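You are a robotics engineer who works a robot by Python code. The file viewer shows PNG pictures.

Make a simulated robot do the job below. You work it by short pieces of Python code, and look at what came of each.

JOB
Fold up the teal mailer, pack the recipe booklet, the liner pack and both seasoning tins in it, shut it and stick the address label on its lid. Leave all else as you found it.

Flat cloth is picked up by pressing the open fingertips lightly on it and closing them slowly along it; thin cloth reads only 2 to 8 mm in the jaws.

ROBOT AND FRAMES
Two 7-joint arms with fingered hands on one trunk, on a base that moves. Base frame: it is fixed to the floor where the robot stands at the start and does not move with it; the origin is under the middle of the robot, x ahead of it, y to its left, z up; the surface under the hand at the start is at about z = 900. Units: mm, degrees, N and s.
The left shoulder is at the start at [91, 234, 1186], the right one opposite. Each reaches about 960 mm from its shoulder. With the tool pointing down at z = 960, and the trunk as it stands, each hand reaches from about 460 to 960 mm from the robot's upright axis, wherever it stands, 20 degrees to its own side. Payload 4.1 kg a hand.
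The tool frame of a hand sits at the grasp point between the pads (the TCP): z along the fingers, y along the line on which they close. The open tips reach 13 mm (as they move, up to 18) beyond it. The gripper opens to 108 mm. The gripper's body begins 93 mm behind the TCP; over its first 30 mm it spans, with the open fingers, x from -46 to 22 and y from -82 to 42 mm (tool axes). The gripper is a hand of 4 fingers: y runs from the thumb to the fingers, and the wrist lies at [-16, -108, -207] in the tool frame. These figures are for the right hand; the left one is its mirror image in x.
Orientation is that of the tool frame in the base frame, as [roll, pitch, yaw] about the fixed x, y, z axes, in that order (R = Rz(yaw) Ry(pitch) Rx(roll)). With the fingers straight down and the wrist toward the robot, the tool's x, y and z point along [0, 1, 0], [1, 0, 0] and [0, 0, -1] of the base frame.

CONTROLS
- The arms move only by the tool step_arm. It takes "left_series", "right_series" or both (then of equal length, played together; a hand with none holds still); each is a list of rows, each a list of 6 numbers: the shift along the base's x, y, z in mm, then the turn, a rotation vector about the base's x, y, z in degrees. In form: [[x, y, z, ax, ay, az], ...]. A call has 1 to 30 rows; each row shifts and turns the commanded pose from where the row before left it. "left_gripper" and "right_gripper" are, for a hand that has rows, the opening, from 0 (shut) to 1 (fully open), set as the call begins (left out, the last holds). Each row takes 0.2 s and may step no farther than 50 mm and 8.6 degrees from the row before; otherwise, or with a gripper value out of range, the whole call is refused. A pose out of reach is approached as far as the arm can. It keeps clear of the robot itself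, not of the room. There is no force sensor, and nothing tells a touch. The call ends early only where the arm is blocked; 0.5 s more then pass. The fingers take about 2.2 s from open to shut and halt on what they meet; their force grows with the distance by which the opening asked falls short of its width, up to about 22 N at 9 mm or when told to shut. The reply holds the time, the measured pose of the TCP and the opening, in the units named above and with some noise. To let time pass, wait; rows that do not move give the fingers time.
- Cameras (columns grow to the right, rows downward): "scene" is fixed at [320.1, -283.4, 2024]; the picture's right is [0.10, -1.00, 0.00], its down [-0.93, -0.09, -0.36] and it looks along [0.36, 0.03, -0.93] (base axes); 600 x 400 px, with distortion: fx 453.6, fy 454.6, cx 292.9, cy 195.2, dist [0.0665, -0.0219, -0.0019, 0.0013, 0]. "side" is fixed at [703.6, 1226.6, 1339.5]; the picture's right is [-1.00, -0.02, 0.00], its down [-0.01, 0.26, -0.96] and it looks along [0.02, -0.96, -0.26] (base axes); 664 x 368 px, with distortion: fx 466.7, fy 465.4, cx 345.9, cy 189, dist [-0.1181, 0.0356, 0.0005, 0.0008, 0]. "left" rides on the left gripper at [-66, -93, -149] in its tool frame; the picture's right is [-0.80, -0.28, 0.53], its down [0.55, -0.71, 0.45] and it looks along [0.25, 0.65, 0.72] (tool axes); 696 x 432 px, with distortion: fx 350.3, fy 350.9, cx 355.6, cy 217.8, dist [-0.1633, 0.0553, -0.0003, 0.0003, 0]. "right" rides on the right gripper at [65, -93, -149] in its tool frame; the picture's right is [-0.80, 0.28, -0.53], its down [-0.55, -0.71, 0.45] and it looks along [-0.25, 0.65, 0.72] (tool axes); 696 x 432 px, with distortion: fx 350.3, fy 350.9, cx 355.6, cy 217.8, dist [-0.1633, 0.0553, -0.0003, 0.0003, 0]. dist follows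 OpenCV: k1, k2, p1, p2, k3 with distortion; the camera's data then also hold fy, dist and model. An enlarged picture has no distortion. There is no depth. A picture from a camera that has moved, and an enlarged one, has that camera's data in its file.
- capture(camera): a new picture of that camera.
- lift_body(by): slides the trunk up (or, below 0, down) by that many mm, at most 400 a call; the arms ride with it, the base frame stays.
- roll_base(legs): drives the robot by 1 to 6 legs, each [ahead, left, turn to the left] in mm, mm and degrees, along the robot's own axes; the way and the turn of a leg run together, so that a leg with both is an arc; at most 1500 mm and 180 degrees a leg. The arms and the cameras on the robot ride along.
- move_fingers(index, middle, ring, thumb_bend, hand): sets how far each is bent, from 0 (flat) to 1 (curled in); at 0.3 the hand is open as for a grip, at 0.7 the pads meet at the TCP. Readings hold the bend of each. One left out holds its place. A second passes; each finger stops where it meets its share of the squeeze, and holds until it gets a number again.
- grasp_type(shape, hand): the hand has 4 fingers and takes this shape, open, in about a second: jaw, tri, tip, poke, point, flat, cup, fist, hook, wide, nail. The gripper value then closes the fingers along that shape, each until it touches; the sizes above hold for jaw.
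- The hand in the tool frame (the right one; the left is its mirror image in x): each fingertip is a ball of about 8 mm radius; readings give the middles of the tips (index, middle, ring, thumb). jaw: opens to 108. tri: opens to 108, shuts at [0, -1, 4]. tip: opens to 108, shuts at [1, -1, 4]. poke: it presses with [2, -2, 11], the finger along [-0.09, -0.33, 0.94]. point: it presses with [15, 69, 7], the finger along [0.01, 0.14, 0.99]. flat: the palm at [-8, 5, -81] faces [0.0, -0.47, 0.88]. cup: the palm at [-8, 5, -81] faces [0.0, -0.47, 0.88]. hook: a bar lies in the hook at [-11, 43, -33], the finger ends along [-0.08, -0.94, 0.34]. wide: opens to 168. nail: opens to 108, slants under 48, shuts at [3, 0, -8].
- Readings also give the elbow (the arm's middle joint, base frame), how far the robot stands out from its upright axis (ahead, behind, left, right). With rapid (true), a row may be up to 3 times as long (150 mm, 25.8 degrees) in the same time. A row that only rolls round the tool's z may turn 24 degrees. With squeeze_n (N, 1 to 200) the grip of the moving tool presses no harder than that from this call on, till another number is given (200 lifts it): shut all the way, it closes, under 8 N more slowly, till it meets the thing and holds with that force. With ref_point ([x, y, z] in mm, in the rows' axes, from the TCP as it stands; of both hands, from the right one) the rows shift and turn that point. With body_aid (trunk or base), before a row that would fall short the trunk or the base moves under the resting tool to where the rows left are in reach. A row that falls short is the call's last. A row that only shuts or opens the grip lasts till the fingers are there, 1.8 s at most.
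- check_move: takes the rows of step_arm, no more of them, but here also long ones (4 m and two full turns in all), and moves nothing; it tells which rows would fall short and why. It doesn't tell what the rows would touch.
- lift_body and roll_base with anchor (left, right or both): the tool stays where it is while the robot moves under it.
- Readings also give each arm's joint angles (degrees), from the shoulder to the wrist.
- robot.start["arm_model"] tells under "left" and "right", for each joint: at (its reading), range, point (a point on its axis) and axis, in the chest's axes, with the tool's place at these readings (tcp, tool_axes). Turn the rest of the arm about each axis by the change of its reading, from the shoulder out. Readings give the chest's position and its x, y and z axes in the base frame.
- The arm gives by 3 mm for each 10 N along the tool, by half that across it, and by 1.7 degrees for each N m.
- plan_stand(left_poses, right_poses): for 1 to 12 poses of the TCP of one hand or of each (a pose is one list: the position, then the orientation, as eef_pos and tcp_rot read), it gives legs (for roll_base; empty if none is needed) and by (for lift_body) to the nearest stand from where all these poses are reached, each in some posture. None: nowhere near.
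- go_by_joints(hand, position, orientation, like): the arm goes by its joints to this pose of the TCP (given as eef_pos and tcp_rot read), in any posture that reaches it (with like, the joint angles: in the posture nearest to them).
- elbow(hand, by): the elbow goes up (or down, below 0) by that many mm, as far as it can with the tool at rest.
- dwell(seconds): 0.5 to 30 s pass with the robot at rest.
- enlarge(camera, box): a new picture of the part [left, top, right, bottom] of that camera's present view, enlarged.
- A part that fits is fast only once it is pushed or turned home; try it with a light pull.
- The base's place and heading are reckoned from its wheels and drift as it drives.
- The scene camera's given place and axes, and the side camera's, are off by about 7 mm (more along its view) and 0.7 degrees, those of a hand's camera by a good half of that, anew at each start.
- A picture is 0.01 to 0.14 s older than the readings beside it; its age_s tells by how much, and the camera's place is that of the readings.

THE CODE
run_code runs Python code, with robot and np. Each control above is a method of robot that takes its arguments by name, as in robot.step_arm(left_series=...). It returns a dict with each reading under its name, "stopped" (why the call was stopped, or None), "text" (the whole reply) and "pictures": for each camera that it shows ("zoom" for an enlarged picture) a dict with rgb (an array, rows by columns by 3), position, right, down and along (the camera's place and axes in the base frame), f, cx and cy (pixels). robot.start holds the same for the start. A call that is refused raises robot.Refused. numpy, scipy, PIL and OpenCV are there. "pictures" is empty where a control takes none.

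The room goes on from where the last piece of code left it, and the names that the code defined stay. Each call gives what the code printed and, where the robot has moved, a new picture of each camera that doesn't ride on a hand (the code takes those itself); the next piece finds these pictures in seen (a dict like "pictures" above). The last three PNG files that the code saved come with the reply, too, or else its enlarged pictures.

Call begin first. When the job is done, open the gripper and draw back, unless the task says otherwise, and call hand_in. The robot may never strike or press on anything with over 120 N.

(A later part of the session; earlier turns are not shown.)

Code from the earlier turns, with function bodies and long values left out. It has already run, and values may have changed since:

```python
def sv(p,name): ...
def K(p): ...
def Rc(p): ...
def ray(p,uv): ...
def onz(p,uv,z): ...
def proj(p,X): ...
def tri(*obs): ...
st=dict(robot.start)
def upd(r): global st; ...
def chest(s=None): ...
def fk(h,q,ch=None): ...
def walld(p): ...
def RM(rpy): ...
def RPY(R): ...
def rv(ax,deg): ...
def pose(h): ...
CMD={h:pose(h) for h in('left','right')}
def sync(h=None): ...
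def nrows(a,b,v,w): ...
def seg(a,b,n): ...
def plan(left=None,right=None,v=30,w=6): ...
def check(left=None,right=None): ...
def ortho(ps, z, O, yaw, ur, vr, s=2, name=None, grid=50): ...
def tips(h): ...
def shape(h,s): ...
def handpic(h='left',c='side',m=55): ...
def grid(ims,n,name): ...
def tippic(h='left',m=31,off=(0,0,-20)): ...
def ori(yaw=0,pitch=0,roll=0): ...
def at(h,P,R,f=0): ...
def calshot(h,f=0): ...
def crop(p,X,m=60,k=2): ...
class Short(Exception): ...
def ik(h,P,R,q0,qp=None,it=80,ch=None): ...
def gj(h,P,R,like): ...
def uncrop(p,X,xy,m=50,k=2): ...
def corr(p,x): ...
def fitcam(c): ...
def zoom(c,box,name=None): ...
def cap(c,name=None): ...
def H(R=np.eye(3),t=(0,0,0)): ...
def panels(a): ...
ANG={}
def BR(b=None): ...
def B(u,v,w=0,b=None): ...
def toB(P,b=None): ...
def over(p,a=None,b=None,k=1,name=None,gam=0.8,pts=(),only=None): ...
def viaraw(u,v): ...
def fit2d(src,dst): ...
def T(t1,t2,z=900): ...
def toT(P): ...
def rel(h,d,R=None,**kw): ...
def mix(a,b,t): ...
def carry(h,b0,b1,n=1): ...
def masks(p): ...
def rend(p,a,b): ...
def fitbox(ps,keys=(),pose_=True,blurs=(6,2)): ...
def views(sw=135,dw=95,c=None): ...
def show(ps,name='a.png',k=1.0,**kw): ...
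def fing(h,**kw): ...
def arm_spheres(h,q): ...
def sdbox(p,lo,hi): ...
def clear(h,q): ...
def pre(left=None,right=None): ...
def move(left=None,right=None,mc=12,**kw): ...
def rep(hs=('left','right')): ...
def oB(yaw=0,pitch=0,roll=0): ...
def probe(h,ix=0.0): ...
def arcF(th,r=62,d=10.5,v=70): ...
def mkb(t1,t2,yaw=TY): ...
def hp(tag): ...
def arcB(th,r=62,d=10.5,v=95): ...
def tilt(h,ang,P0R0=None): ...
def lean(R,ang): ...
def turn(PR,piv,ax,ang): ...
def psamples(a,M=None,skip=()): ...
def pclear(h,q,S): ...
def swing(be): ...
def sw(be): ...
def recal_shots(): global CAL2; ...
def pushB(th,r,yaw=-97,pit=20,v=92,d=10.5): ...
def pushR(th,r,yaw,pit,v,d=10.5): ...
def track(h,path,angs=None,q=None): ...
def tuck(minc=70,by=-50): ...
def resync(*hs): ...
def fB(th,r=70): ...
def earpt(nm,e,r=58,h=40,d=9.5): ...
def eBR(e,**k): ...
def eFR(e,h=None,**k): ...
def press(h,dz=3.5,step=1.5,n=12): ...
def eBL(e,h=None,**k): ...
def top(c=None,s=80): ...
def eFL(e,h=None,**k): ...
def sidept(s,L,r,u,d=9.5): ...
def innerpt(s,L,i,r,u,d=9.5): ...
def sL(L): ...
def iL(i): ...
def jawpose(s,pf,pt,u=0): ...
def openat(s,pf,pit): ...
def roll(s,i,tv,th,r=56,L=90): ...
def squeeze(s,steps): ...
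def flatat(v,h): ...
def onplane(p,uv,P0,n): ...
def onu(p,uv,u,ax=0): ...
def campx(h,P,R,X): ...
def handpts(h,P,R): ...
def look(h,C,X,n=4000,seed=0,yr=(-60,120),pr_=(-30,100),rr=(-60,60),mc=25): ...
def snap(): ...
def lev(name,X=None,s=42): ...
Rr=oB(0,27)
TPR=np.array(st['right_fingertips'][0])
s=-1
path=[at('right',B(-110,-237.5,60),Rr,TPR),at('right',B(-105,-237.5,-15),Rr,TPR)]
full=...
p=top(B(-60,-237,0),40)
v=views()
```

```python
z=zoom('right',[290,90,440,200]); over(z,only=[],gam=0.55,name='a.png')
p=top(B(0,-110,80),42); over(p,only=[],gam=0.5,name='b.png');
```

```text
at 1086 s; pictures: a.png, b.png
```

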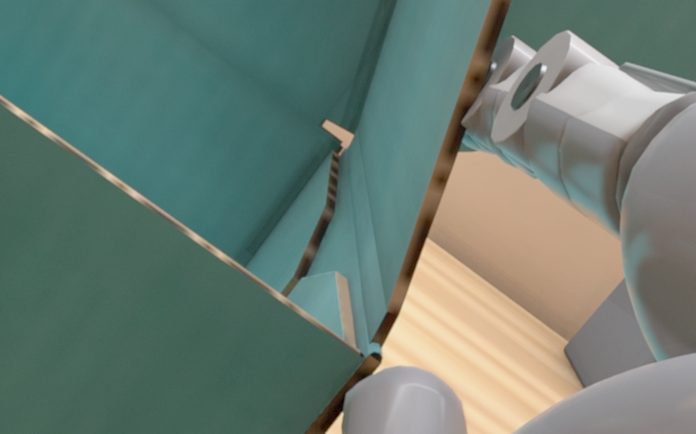

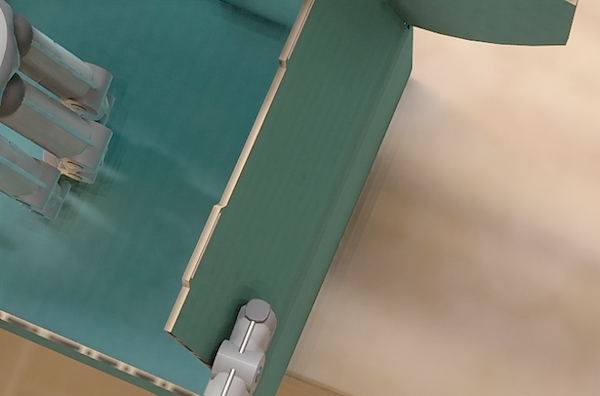

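```python
move(right=[at('right',innerpt(s,90,i,r,-52),Rr,TPR) for i,r in ((25,26),(40,30),(55,36),(68,42),(80,46),(88,48))],v=7)
print(toB(tips('right'))[0],toB(innerpt(s,90,88,48,-52)))
a=dict(ANG,R=90,BR=90,FR=90,Ri=80)
v=views(); over(v[0],a=a,name='a.png'); 
z=zoom('right',[270,70,470,215]); over(z,only=[],gam=0.55,name='c.png');
```

```text
R inB [-134.   -79.8   28.5] err [0.3 1.8 1.6] rerr [ 0.1  0.1 -0.2] w 52.1 q [-38  -2 -12 126  -7 -26   3] (149, 'palm', 'table')
[-55.1 -62.   95.4] [-52.  -69.3  98.3]
at 1089 s; pictures: scene, side, a.png, c.png
```

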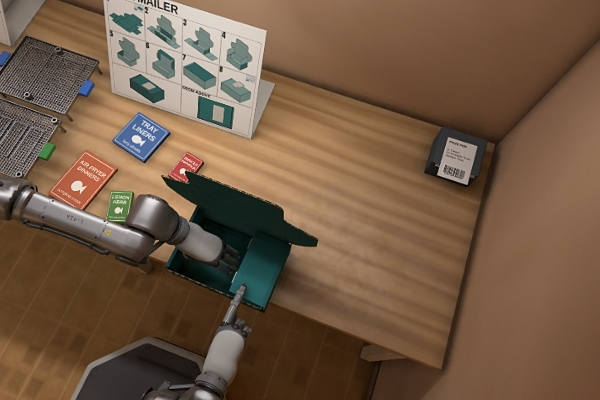

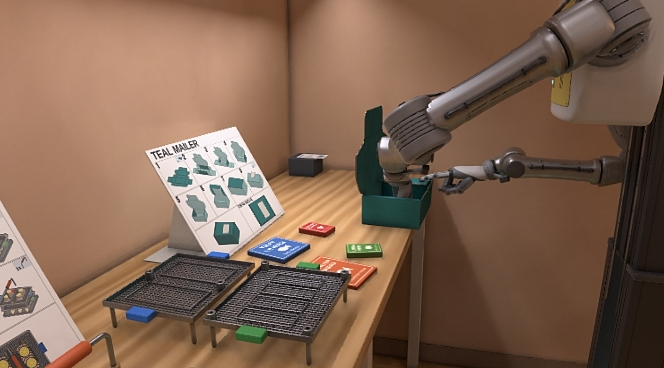

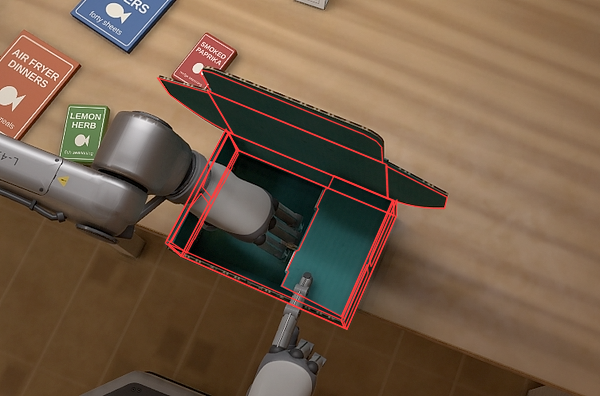

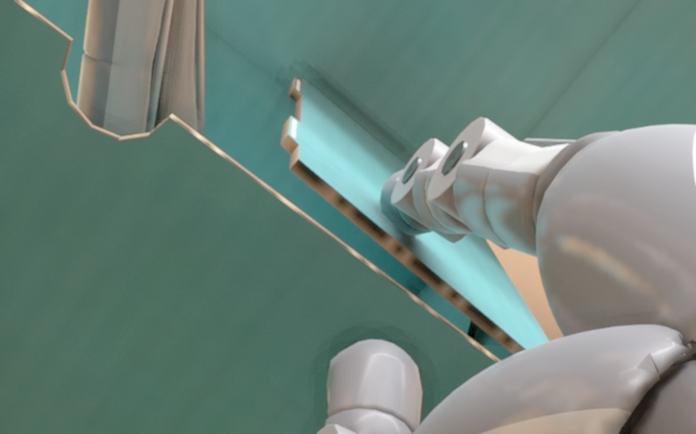

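```python
move(right=[at('right',B(-54,-85,120),Rr,TPR),at('right',B(-54,-125,128),Rr,TPR),at('right',B(-54,-165,125),Rr,TPR),at('right',B(-110,-200,150),Rr,TPR)],v=8)
shape('right','jaw')
ANG.update(R=62,Ri=50,BR=90,FR=90)
v=views(); fitbox(v,keys=('R','Ri'),pose_=False); over(v[0],name='a.png'); over(v[1],name='b.png'); over(cap('right'),name='c.png',only=['R','Rs','Ri','F']);
```

```text
R inB [-193.6 -211.5   79.1] err [-1.5  1.3  0.5] rerr [ 0.   0.1 -0.1] w 54.1 q [-48  21  -2 133   6 -21  14] (232, 'palm', 'table')
box T [574.9  25.2] yaw -16.6 {'F': 90, 'B': 91, 'DL': 0, 'T': 0, 'BR': 90, 'FR': 90, 'BL': 89, 'FL': 91, 'L': 90, 'Li': 180, 'Ls': 82, 'R': 72, 'Ri': 110}
at 1098 s; pictures: scene, side, a.png, b.png, c.png
```

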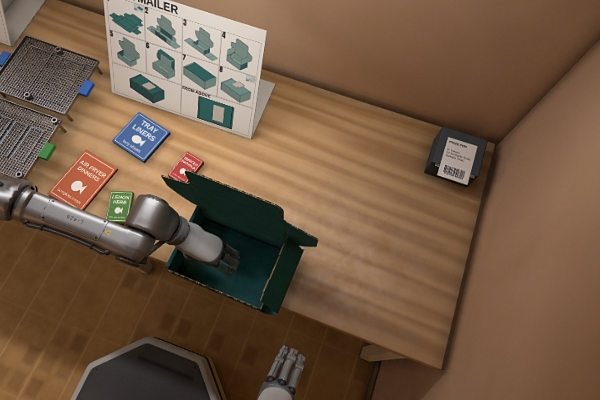

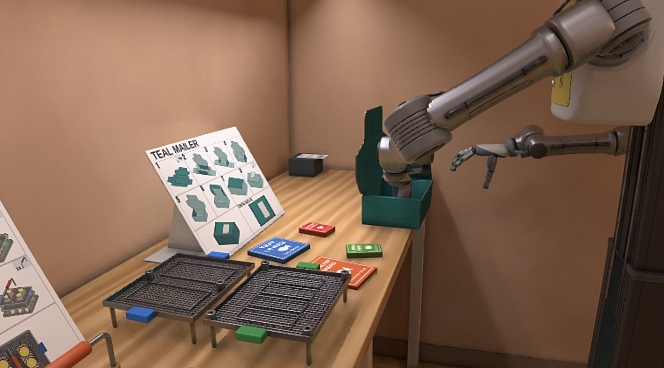

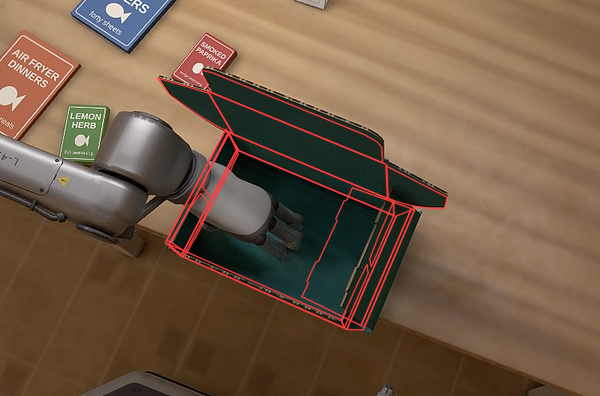

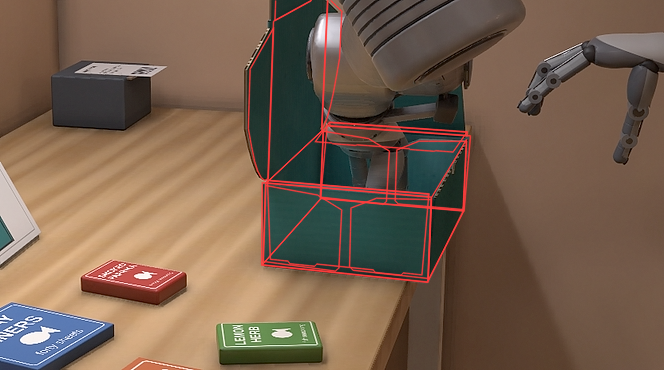

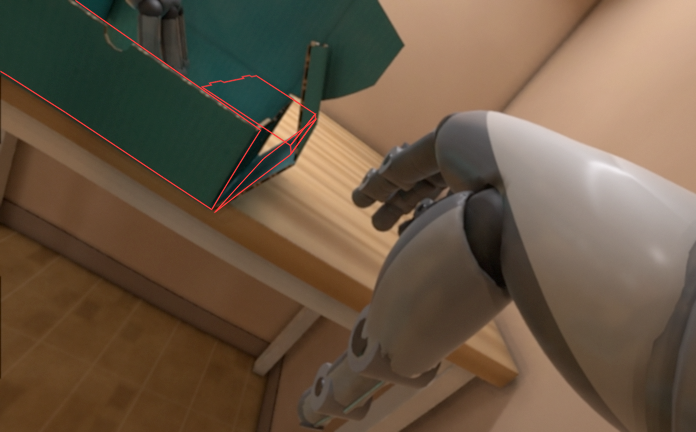

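```python
ANG.update(R=65,Ri=50)
move(right=CMD['right'],rg=1.0,quiet=True)
t0=openat(s,innerpt(s,65,50,56,0,d=45),36)
path=[(B(-170,-240,150),oB(30,32)),(B(-80,-270,135),oB(70,36)),t0]
nxt=[openat(s,innerpt(s,L,i,56,0),36) for L,i in((65,50),(78,53),(90,60),(90,72))]
track('right',path+nxt,angs=[{}]*4+[dict(R=78,Ri=53),dict(R=90,Ri=60),dict(R=90,Ri=72)])
print(toB(t0[0]))
v=views(); over(v[0],name='a.png',only=['R','Rs','Ri']);over(cap('right'),name='c.png',only=['R','Rs','Ri','F']);
```

```text
0 [-52  67  -2 127  27  12  18] 0.0 (110, 'elbow', 'rwall') (184, 'palm', 'Ri')
1 [  2  83 -50  82   1  64  43] 0.0 (33, 'wrist', 'rwall') (180, 'palm', 'Ri')
2 [ 28  67 -63  56 -15  85  50] 0.0 (53, 'housing', 'rwall') (84, 'palm', 'DR')
3 [ 27  66 -63  60 -16  80  51] 0.0 (85, 'housing', 'rwall') (59, 'palm', 'DR')
4 [ 27  65 -63  66 -17  74  53] 0.0 (105, 'housing', 'table') (40, 'palm', 'DR')
5 [ 26  64 -63  69 -18  70  53] 0.0 (93, 'housing', 'table') (37, 'palm', 'DR')
6 [ 26  62 -63  68 -18  69  53] 0.0 (83, 'housing', 'table') (37, 'palm', 'DR')
[  -8.  -226.6  117.7]
at 1098 s; pictures: scene, side, a.png, c.png
```

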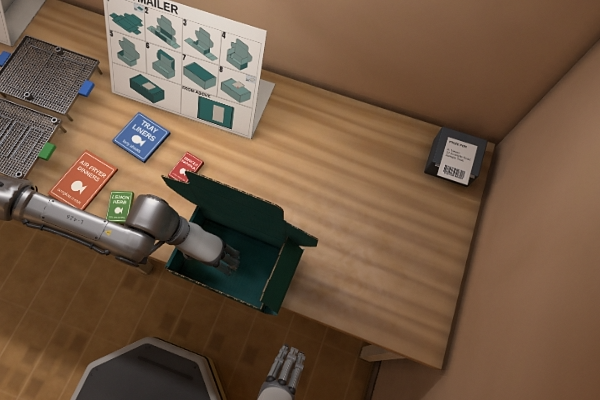

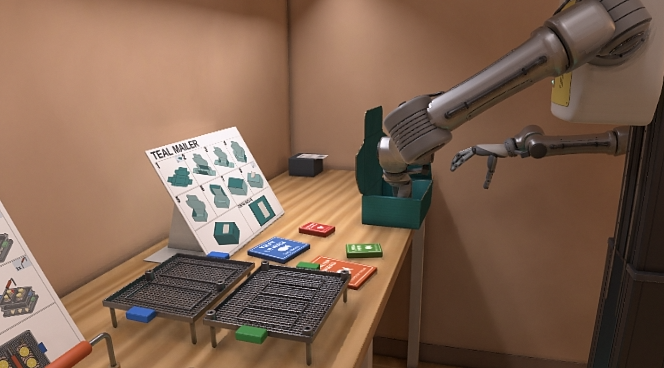

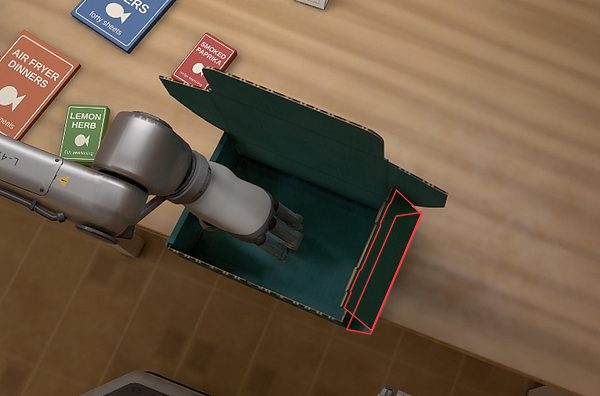

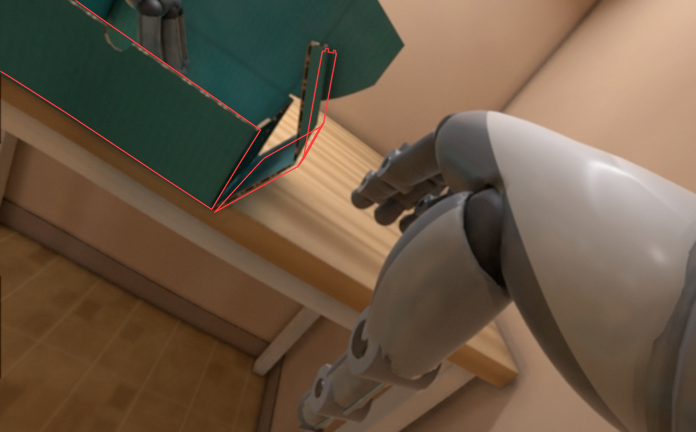

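```python
ANG.update(R=66,Ri=52)
t0=openat(s,innerpt(s,66,52,56,0,d=26),36)
path=[(B(-170,-215,150),oB(0,5)),(B(-140,-215,185),oB(45,0)),(B(-70,-210,205),oB(88,10)),(t0[0]+np.array([0,0,45]),t0[1]),t0]
nxt=[openat(s,innerpt(s,L,i,56,0),36) for L,i in((66,52),(78,55),(90,60),(90,72))]
nxt+=[jawpose(s,innerpt(s,90,i,r,0),B(0,s*tv,th))[0] for i,tv,th,r in((100,132,38,58),(130,131,29,62),(170,131,20,64))]
track('right',path+nxt,angs=[{}]*6+[dict(R=78,Ri=53),dict(R=90,Ri=60),dict(R=90,Ri=72),dict(R=90,Ri=100),dict(R=90,Ri=130),dict(R=90,Ri=170)])
print(pre(None,path))
for t in path: print(toB(np.array([t[0]+t[1]@np.array(x) for x in st['right_fingertips']]))[[1,3]].round().tolist())
```

```text
0 [-35  42   1 144  18 -65  30] 31.2 (199, 'elbow', 'rwall') (138, 'palm', 'Ri')
1 [-34  81   8 139  71 -41  -6] 0.0 (65, 'elbow', 'rwall') (143, 'palm', 'Ri')
2 [  2  77  -6 113 120 -71 -68] 0.0 (67, 'elbow', 'rwall') (135, 'palm', 'DR')
3 [ 14  58  -8  79 132 -89 -88] 0.0 (84, 'wrist', 'rwall') (73, 'palm', 'DR')
4 [ 15  55 -10  73 129 -90 -93] 0.0 (84, 'wrist', 'rwall') (66, 'palm', 'DR')
5 [ 15  54 -10  74 128 -89 -93] 0.0 (99, 'wrist', 'rwall') (56, 'palm', 'DR')
6 [ 14  53 -12  80 127 -84 -90] 0.0 (130, 'wrist', 'rwall') (40, 'palm', 'DR')
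7 [ 14  51 -13  83 125 -81 -89] 0.0 (138, 'wrist7', 'table') (37, 'palm', 'DR')
8 [ 14  50 -14  82 124 -80 -90] 0.0 (128, 'wrist7', 'table') (37, 'palm', 'DR')
9 [ 14  49 -17  85 120 -76 -87] 0.0 (120, 'wrist7', 'table') (38, 'palm', 'DR')
10 [ 15  52 -24  94 108 -68 -78] 0.0 (119, 'palm', 'table') (34, 'palm', 'Ri')
11 [ 18  54 -33 100  91 -65 -64] 0.0 (105, 'palm', 'table') (19, 'palm', 'Ri')
{'right': ((57, 'elbow', 'rwall'), [15, 55, -10, 73, 129, -90, -93], 31.4)}
[[-108.0, -225.0, 151.0], [-231.0, -222.0, 142.0]]
[[-89.0, -179.0, 181.0], [-178.0, -264.0, 183.0]]
[[-58.0, -149.0, 211.0], [-65.0, -270.0, 192.0]]
[[2.0, -152.0, 188.0], [-1.0, -253.0, 117.0]]
[[2.0, -152.0, 143.0], [-1.0, -253.0, 72.0]]
at 1098 s; pictures: none, as the robot has not moved
```

```python
path=[(B(-130,-240,110),oB(5,15)),(B(-70,-240,130),oB(35,0)),(B(-40,-225,175),oB(80,8)),(t0[0]+np.array([0,0,30]),t0[1]),t0]
track('right',path)
o=pre(None,path); print(o)
for t in path: print(toB(np.array([t[0]+t[1]@np.array(x) for x in st['right_fingertips']]))[[0,2,3]].round().tolist())
if o['right'][2]<1 and o['right'][0][0]>50:
    move(right=path,v=20,w=6)
    v=views(); over(v[0],name='a.png',only=['R','Rs','Ri']);over(cap('right'),name='c.png',only=['R','Rs','Ri','F']);
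    print(toB(tips('right')))
```

```text
0 [-35  41   1 135  19 -42  22] 0.0 (204, 'elbow', 'rwall') (125, 'palm', 'Ri')
1 [-16  77 -13 127  61 -39   4] 0.0 (67, 'elbow', 'rwall') (111, 'palm', 'Ri')
2 [  6  78 -14 109 116 -63 -65] 0.0 (68, 'elbow', 'rwall') (99, 'palm', 'DR')
3 [ 15  59 -12  77 133 -88 -91] 0.0 (84, 'wrist', 'rwall') (68, 'palm', 'DR')
4 [ 16  56 -13  73 131 -89 -95] 0.0 (84, 'wrist', 'rwall') (66, 'palm', 'DR')
{'right': ((57, 'elbow', 'rwall'), [16, 57, -14, 73, 132, -88, -95], 0.0)}
[[-71.0, -225.0, 122.0], [-68.0, -261.0, 126.0], [-188.0, -252.0, 92.0]]
[[-25.0, -197.0, 126.0], [-4.0, -226.0, 130.0], [-116.0, -281.0, 128.0]]
[[-39.0, -163.0, 179.0], [-3.0, -169.0, 184.0], [-43.0, -286.0, 164.0]]
[[-18.0, -153.0, 173.0], [18.0, -155.0, 177.0], [-1.0, -253.0, 102.0]]
[[-18.0, -153.0, 143.0], [18.0, -155.0, 147.0], [-1.0, -253.0, 72.0]]
R inB [ -10.1 -203.9  108.6] err [-1.8  1.3 -1.6] rerr [-0.1 -0.2 -0.3] w 103.0 q [ 14  57 -11  76 131 -88 -94] (85, 'wrist', 'rwall')
[[ -19.5 -151.8  141.1]
 [   0.4 -151.6  141.2]
 [  16.5 -153.9  145.1]
 [  -2.9 -252.4   70.7]]
at 1104 s; pictures: scene, side, a.png, c.png
```

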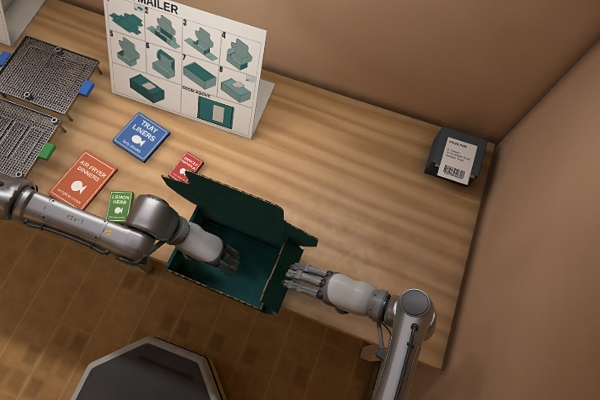

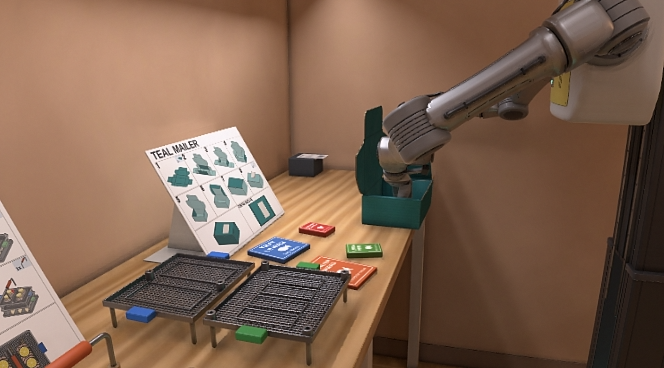

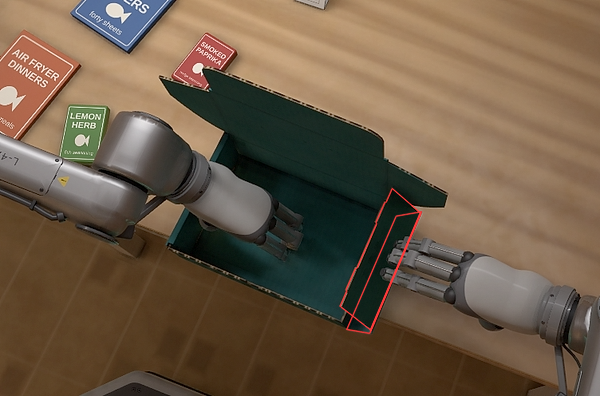

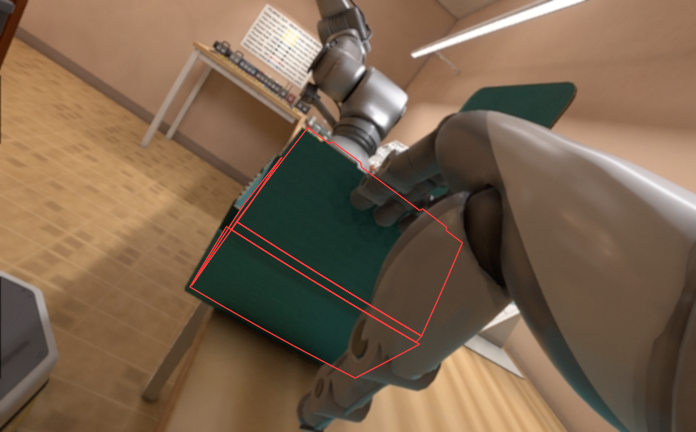

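```python
move(right=[openat(s,innerpt(s,L,i,54,0),36) for L,i in((66,52),(78,55),(90,60),(90,72))],v=7)
roll(s,85,142,40,55)
roll(s,100,133,38,57)
a=dict(ANG,R=90,Ri=100)
v=views(); over(v[0],a=a,name='a.png',only=['R','Rs','Ri','F','B']);over(cap('right'),a=a,name='c.png',only=[]);over(cap('left'),a=a,name='b.png',only=[]);
```

```text
R inB [  -8.9 -120.3   81.4] err [-0.4  1.6  1.1] rerr [ 0.2 -0.2 -0.1] w 103.5 q [ 13  52 -15  84 127 -78 -90] (131, 'wrist7', 'table')
i 85 open 85/82 pit 38 want [-63.1 101.5] mid [-64.4 101.3] thumb [-136.3   44. ] err [-3.2  1.3  1.3]
i 100 open 73/72 pit 33 want [-58.7  86.1] mid [-57.1  87.8] thumb [-130.4   41.8] err [-0.7  1.6  2.1]
at 1110 s; pictures: scene, side, a.png, c.png, b.png
```

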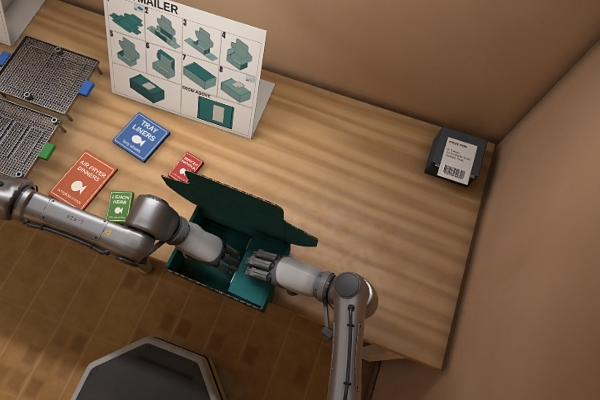

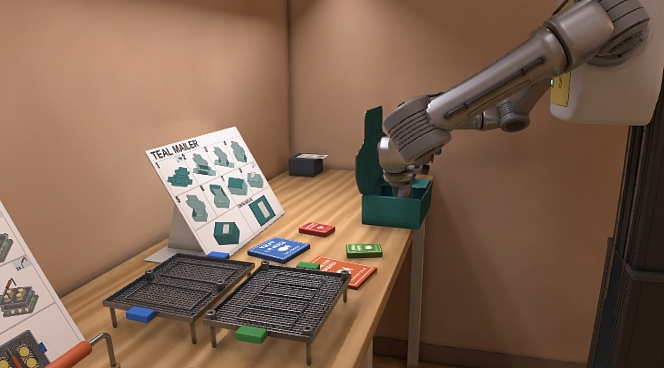

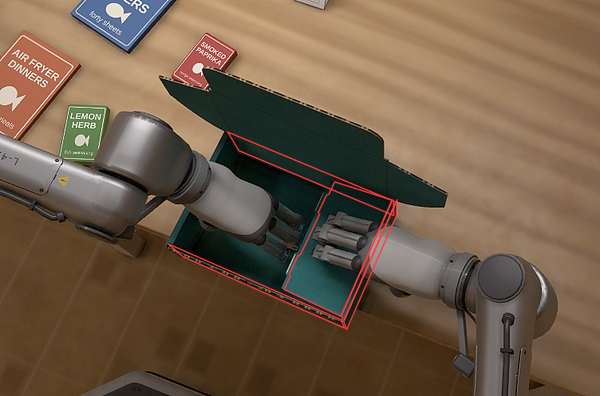

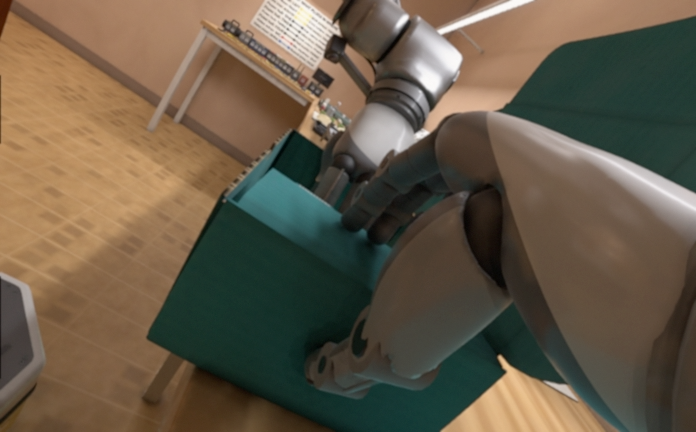

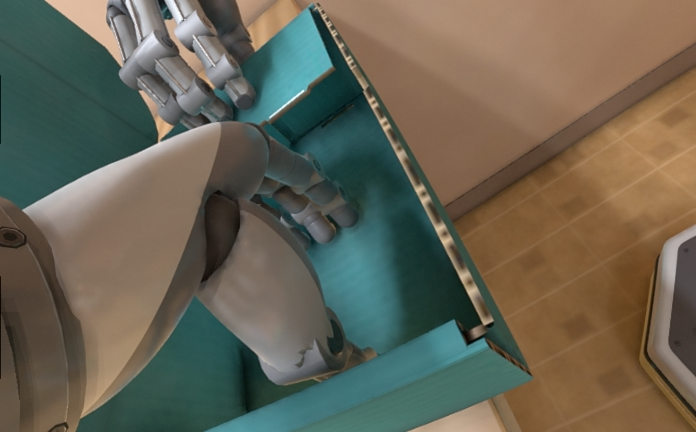

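```python
for i,tv,th,r in((115,132,34,59),(130,132,29,61),(145,132,24,63),(158,132,21,64)):
    roll(s,i,tv,th,r)
a=dict(ANG,R=90,Ri=158)
p=top(B(0,-90,60),55); over(p,a=a,name='a.png',only=[],gam=0.6)
z=zoom('left',[220,0,420,160]); over(z,only=[],gam=0.7,name='b.png')
z=zoom('right',[130,120,370,330]); over(z,only=[],gam=0.7,name='c.png');
```

```text
i 115 open 67/62 pit 26 want [-58.5  69.7] mid [-59.8  69.3] thumb [-130.1   36.7] err [-0.6  0.2  1.4]
i 130 open 58/52 pit 19 want [-62.8  53.3] mid [-65.   54.7] thumb [-129.4   32.5] err [-0.3  0.1  2.7]
i 145 open 47/44 pit 13 want [-71.4  38.3] mid [-72.8  37.5] thumb [-130.8   26.4] err [-2.   0.4  0.7]
i 158 open 35/33 pit 8 want [-82.3  28. ] mid [-87.5  29.3] thumb [-130.    24.7] err [-0.3 -1.6  1.5]
at 1114 s; pictures: scene, side, a.png, b.png, c.png
```

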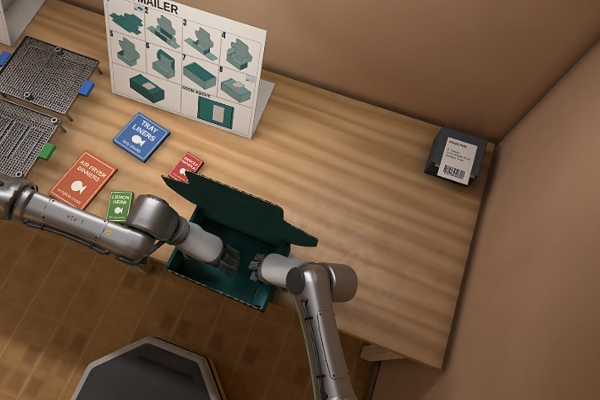

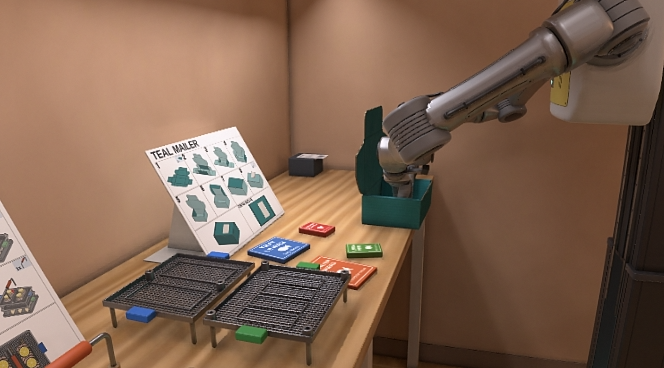

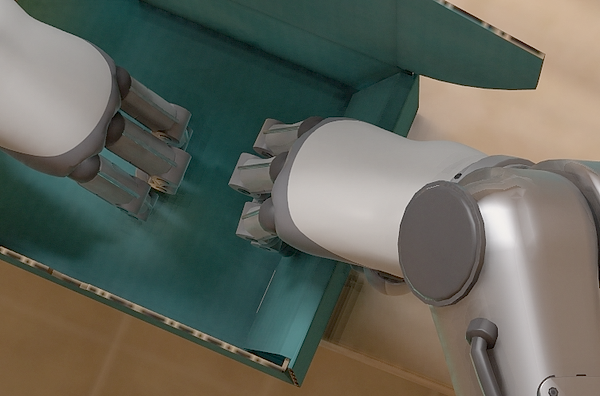

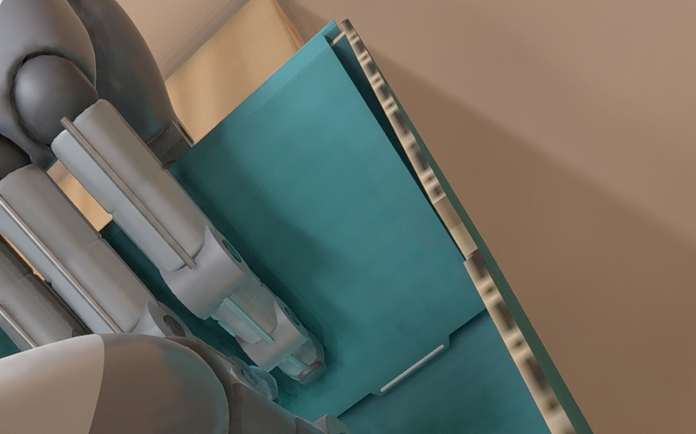

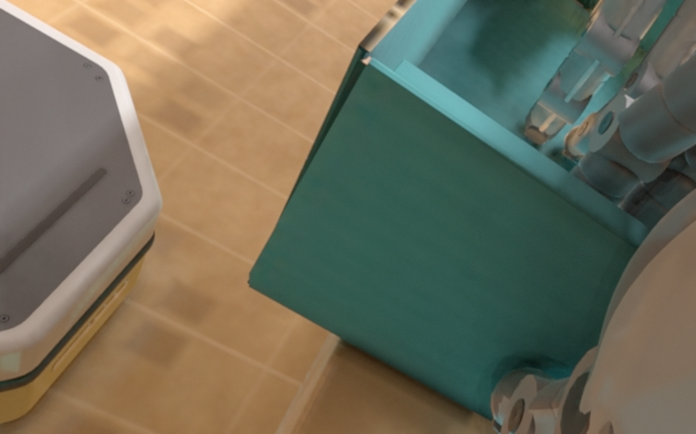

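```python
roll(s,170,132,20,63)
squeeze(s,[(14,115,22),(8,117,22),(0,118,22)])
z=zoom('left',[300,80,390,136]); over(z,only=[],gam=0.6,name='b.png')
z=zoom('left',[220,0,420,160]); over(z,only=[],gam=0.7,name='a.png')
```

```text
i 170 open 22/26 pit 4 want [-94.7  22.7] mid [-92.3  27.3] thumb [-130.7   25.4] err [-0.8  1.7  4.3]
14 25.2 fing [-93.9 -93.8 -93.9] 24.6 thumb [-130.6   25.4] err [0.2 3.1 5.8]
8 25.3 fing [-95.  -93.6 -94.4] 27.1 thumb [-131.2   27.7] err [0.4 4.5 8.1]
0 25.5 fing [-95.3 -93.8 -94.7] 27.1 thumb [-131.5   27.7] err [0.7 5.2 8.1]
at 1119 s; pictures: scene, side, b.png, a.png
```

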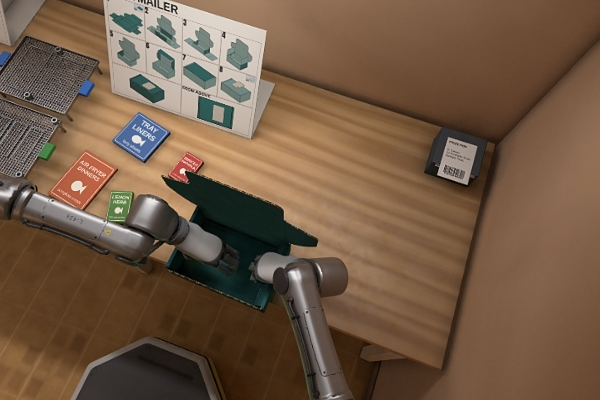

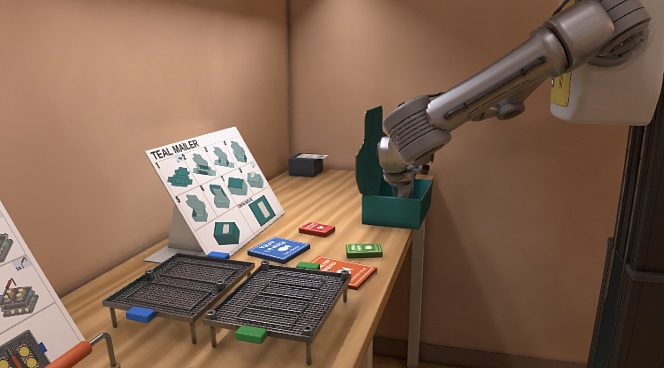

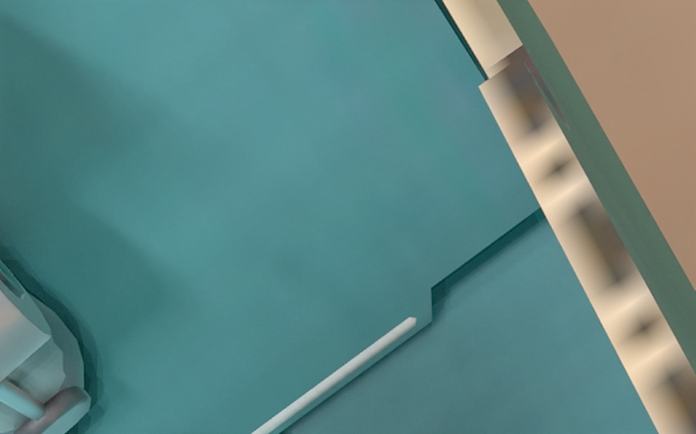

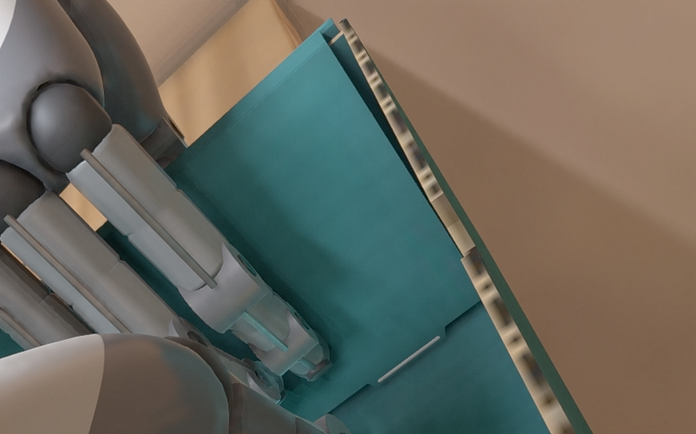

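```python
rep(['right'])
for v_,z_ in((116,27),(116,31),(117,33)):
    move(right=(B(-8,-v_,z_),oB(90,0)),v=3,w=3,quiet=True,tol=14); upd(robot.dwell(seconds=0.7))
    tp=toB(tips('right')); print(st['right_grip_width'],'fing',tp[:3,1],tp[1,2].round(1),'thumb',tp[3,1:],'err',pose('right')[0]-CMD['right'][0])
    if st['right_grip_width']<13: break
z=zoom('left',[300,80,390,136]); over(z,only=[],gam=0.6,name='b.png')
z=zoom('left',[220,0,420,160]); over(z,only=[],gam=0.7,name='a.png')
```

```text
R inB [  -8.8 -112.8   30.1] err [0.7 5.2 8.1] rerr [ 0.6 -0.6  0.3] w 25.5 q [ 19  57 -35 104  90 -63 -61] (112, 'palm', 'table')
25.0 fing [-95.2 -93.8 -95. ] 26.2 thumb [-131.4   26.9] err [-0.2  3.5  2.3]
21.6 fing [-96.8 -96.7 -97.7] 27.8 thumb [-130.8   28.6] err [-3.3  2.7 -0.2]
19.0 fing [-101.7 -100.8 -100.6] 28.5 thumb [-132.9   29.2] err [-1.9  1.1 -1.5]
at 1124 s; pictures: scene, side, b.png, a.png
```

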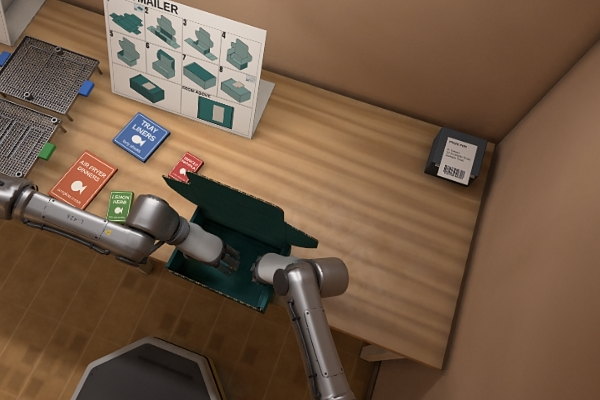

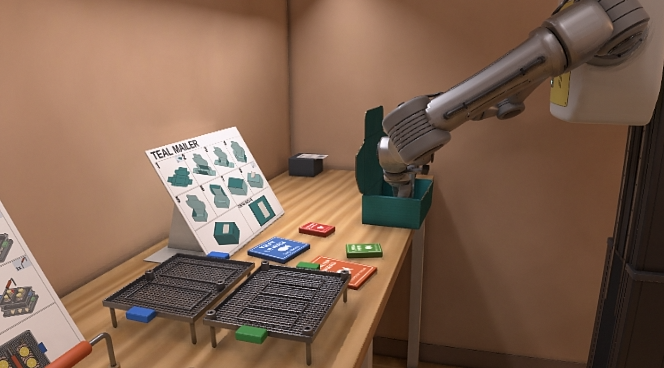

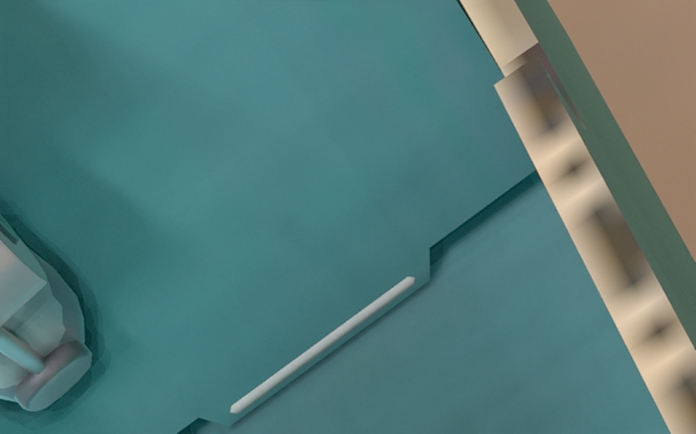

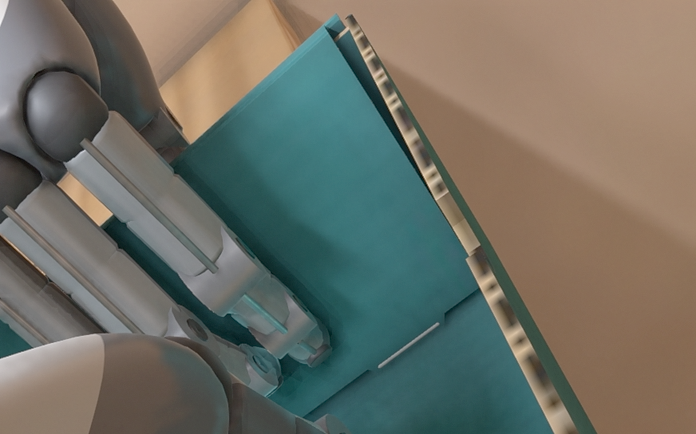

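```python
for v_,z_ in((118,34.5),(119,36),(119,37.5),(119,39)):
    move(right=(B(-8,-v_,z_),oB(90,0)),v=3,w=3,quiet=True,tol=14); upd(robot.dwell(seconds=0.7))
    tp=toB(tips('right')); print(st['right_grip_width'],'fing',tp[:3,1],tp[1,2].round(1),'thumb',tp[3,1:],'err',pose('right')[0]-CMD['right'][0])
    if st['right_grip_width']<12.5: break
z=zoom('left',[300,72,390,128]); over(z,only=[],gam=0.6,name='b.png')
z=zoom('left',[220,0,420,160]); over(z,only=[],gam=0.7,name='a.png')
```

```text
16.6 fing [-102.4 -100.9 -101.3] 31.7 thumb [-130.3   31.3] err [-1.2  2.5 -1. ]
10.7 fing [-108.3 -108.1 -106.1] 30.9 thumb [-130.3   30.6] err [-1.5  0.1 -3.1]
at 1127 s; pictures: scene, side, b.png, a.png
```

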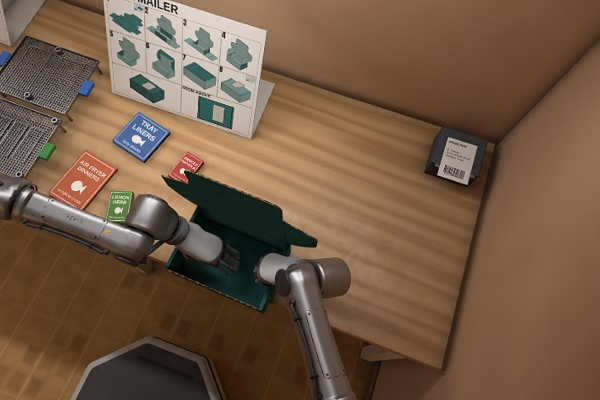

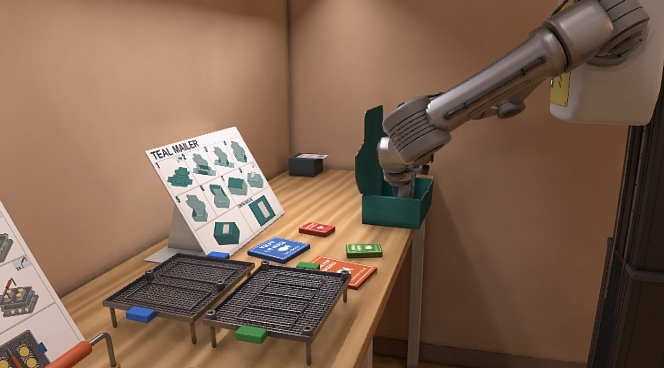

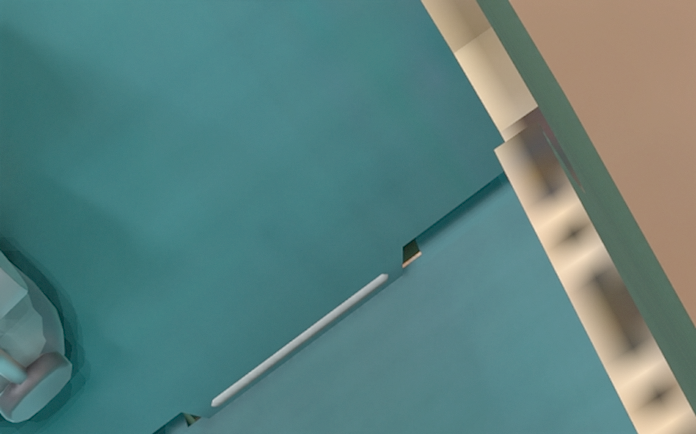

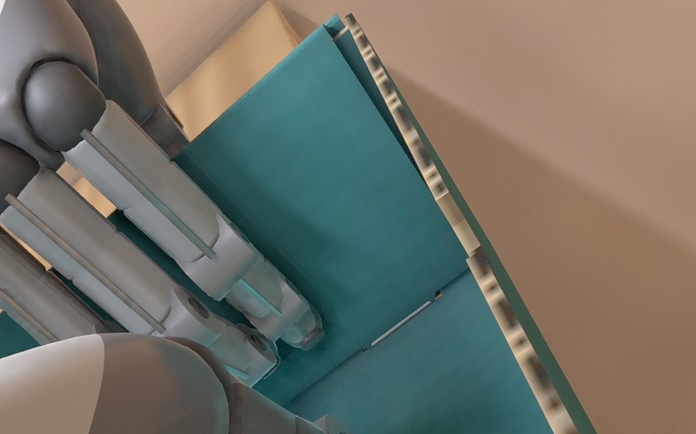

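```python
for v_,z_ in((119,32),(119,29),(119,26.5)):
    move(right=(B(-8,-v_,z_),oB(90,0)),v=3,w=3,quiet=True,tol=14); upd(robot.dwell(seconds=0.5))
    tp=toB(tips('right')); print(st['right_grip_width'],'fing',tp[:3,1],tp[1,2].round(1),'thumb',tp[3,1:],'err',pose('right')[0]-CMD['right'][0])
z=zoom('left',[300,72,390,128]); over(z,only=[],gam=0.6,name='a.png')
move(right=(B(-8,-119,31),oB(90,0)),v=3,w=3,quiet=True,tol=14)
move(right=CMD['right'],rg=26/108,quiet=True,tol=14); upd(robot.dwell(seconds=1.0))
print(st['right_grip_width'],toB(tips('right'))[:,1])
z=zoom('left',[300,72,390,128]); over(z,only=[],gam=0.6,name='b.png')
z=zoom('left',[220,0,420,160]); over(z,only=[],gam=0.7,name='c.png')
```

```text
8.2 fing [-110.6 -109.6 -107.2] 27.5 thumb [-130.5   28.1] err [-2.  -0.  -1.6]
8.5 fing [-111.  -110.  -107.7] 28.3 thumb [-130.9   28.9] err [-2.  -0.4  2.2]
8.4 fing [-110.9 -110.2 -107.6] 28.8 thumb [-130.8   28.6] err [-1.9 -0.3  4.4]
27.4 [ -97.9  -98.   -97.1 -139.1]
at 1134 s; pictures: scene, side, a.png, b.png, c.png
```

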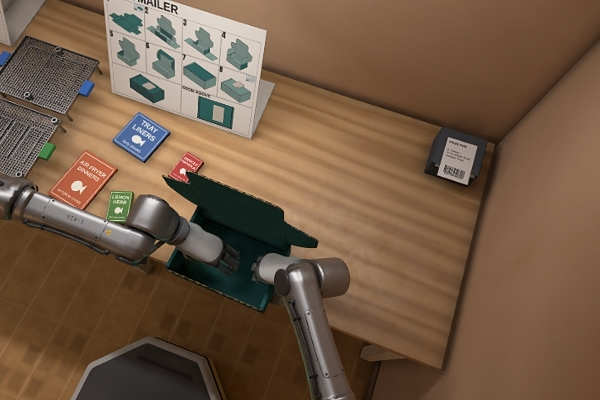

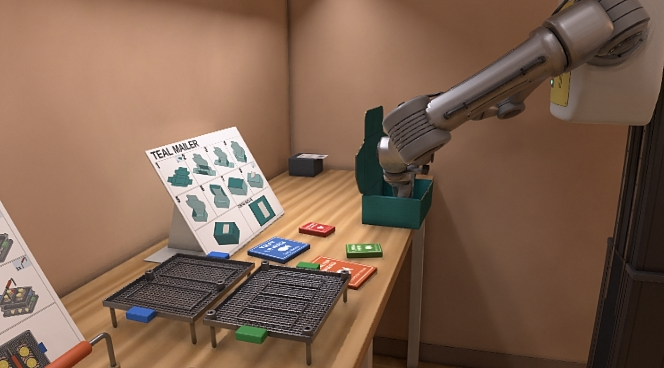

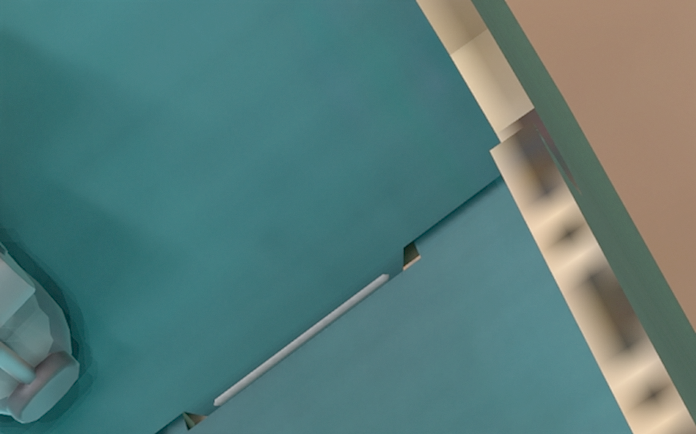

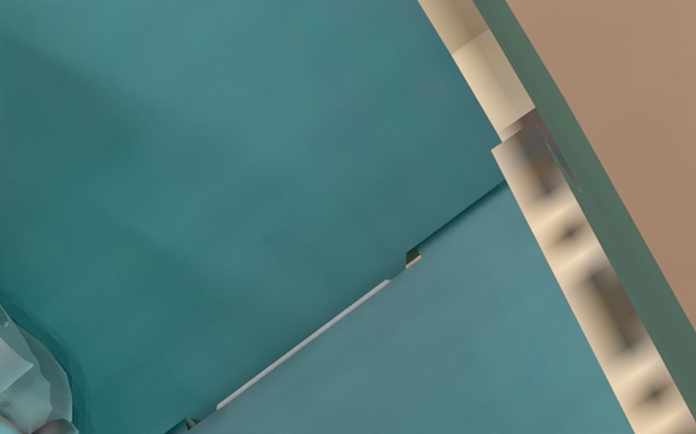

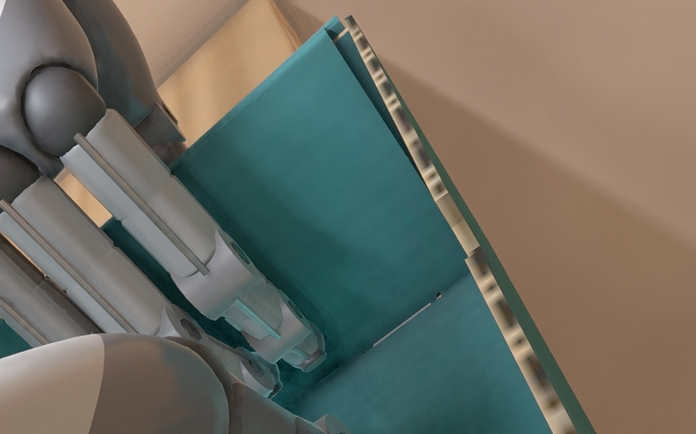

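```python
ANG.update(R=90,Ri=180,Rs=85)
move(right=CMD['right'],rg=0.45,quiet=True); upd(robot.dwell(seconds=0.6))
move(right=(B(-8,-119,125),oB(90,0)),v=12)
move(right=(B(-20,-150,165),oB(75,0)),v=15)
shape('right','point'); upd(robot.dwell(seconds=2)); TP=np.array(st['right_fingertips'][0]); print(TP)
v=views(); fitbox(v,keys=(),pose_=True)
Rp=oB(55,-6)
move(right=[at('right',B(0,-114.5,125),Rp,TP),at('right',B(0,-114.5,98),Rp,TP)],v=10)
print(toB(tips('right'))[0])
p=top(B(0,-114,85),28); over(p,only=['Rs'],gam=0.6,name='a.png',pts=[tips('right')[0]])
z=zoom('left',[200,0,420,160]); over(z,only=[],gam=0.7,name='c.png');
```

```text
R inB [ -10.7 -117.1  126.5] err [-2.   2.6  1.5] rerr [ 0.  -0.3  0.2] w 48.6 q [ 21  65 -30 114  94 -67 -52] (106, 'elbow', 'rwall')
R inB [ -20.8 -150.2  165.4] err [-0.8  0.1  0.4] rerr [ 0.  -0.1 -0. ] w 48.7 q [ 14  73 -23 122  93 -60 -38] (79, 'elbow', 'rwall')
[15.3 68.1 -0.1]
box T [576.6  23.9] yaw -16.2 {'F': 90, 'B': 91, 'DL': 0, 'T': 0, 'BR': 90, 'FR': 90, 'BL': 89, 'FL': 91, 'L': 90, 'Li': 180, 'Ls': 82, 'R': 90, 'Ri': 180, 'Rs': 85}
R inB [ -27.8 -179.1  106.3] err [-1.5  0.1  1.3] rerr [-0.1  0.1  0.1] w 0.1 q [  8  70 -27 121  71 -54 -15] (83, 'elbow', 'rwall')
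[  -1.5 -114.8   99.2]
at 1144 s; pictures: scene, side, a.png, c.png
```

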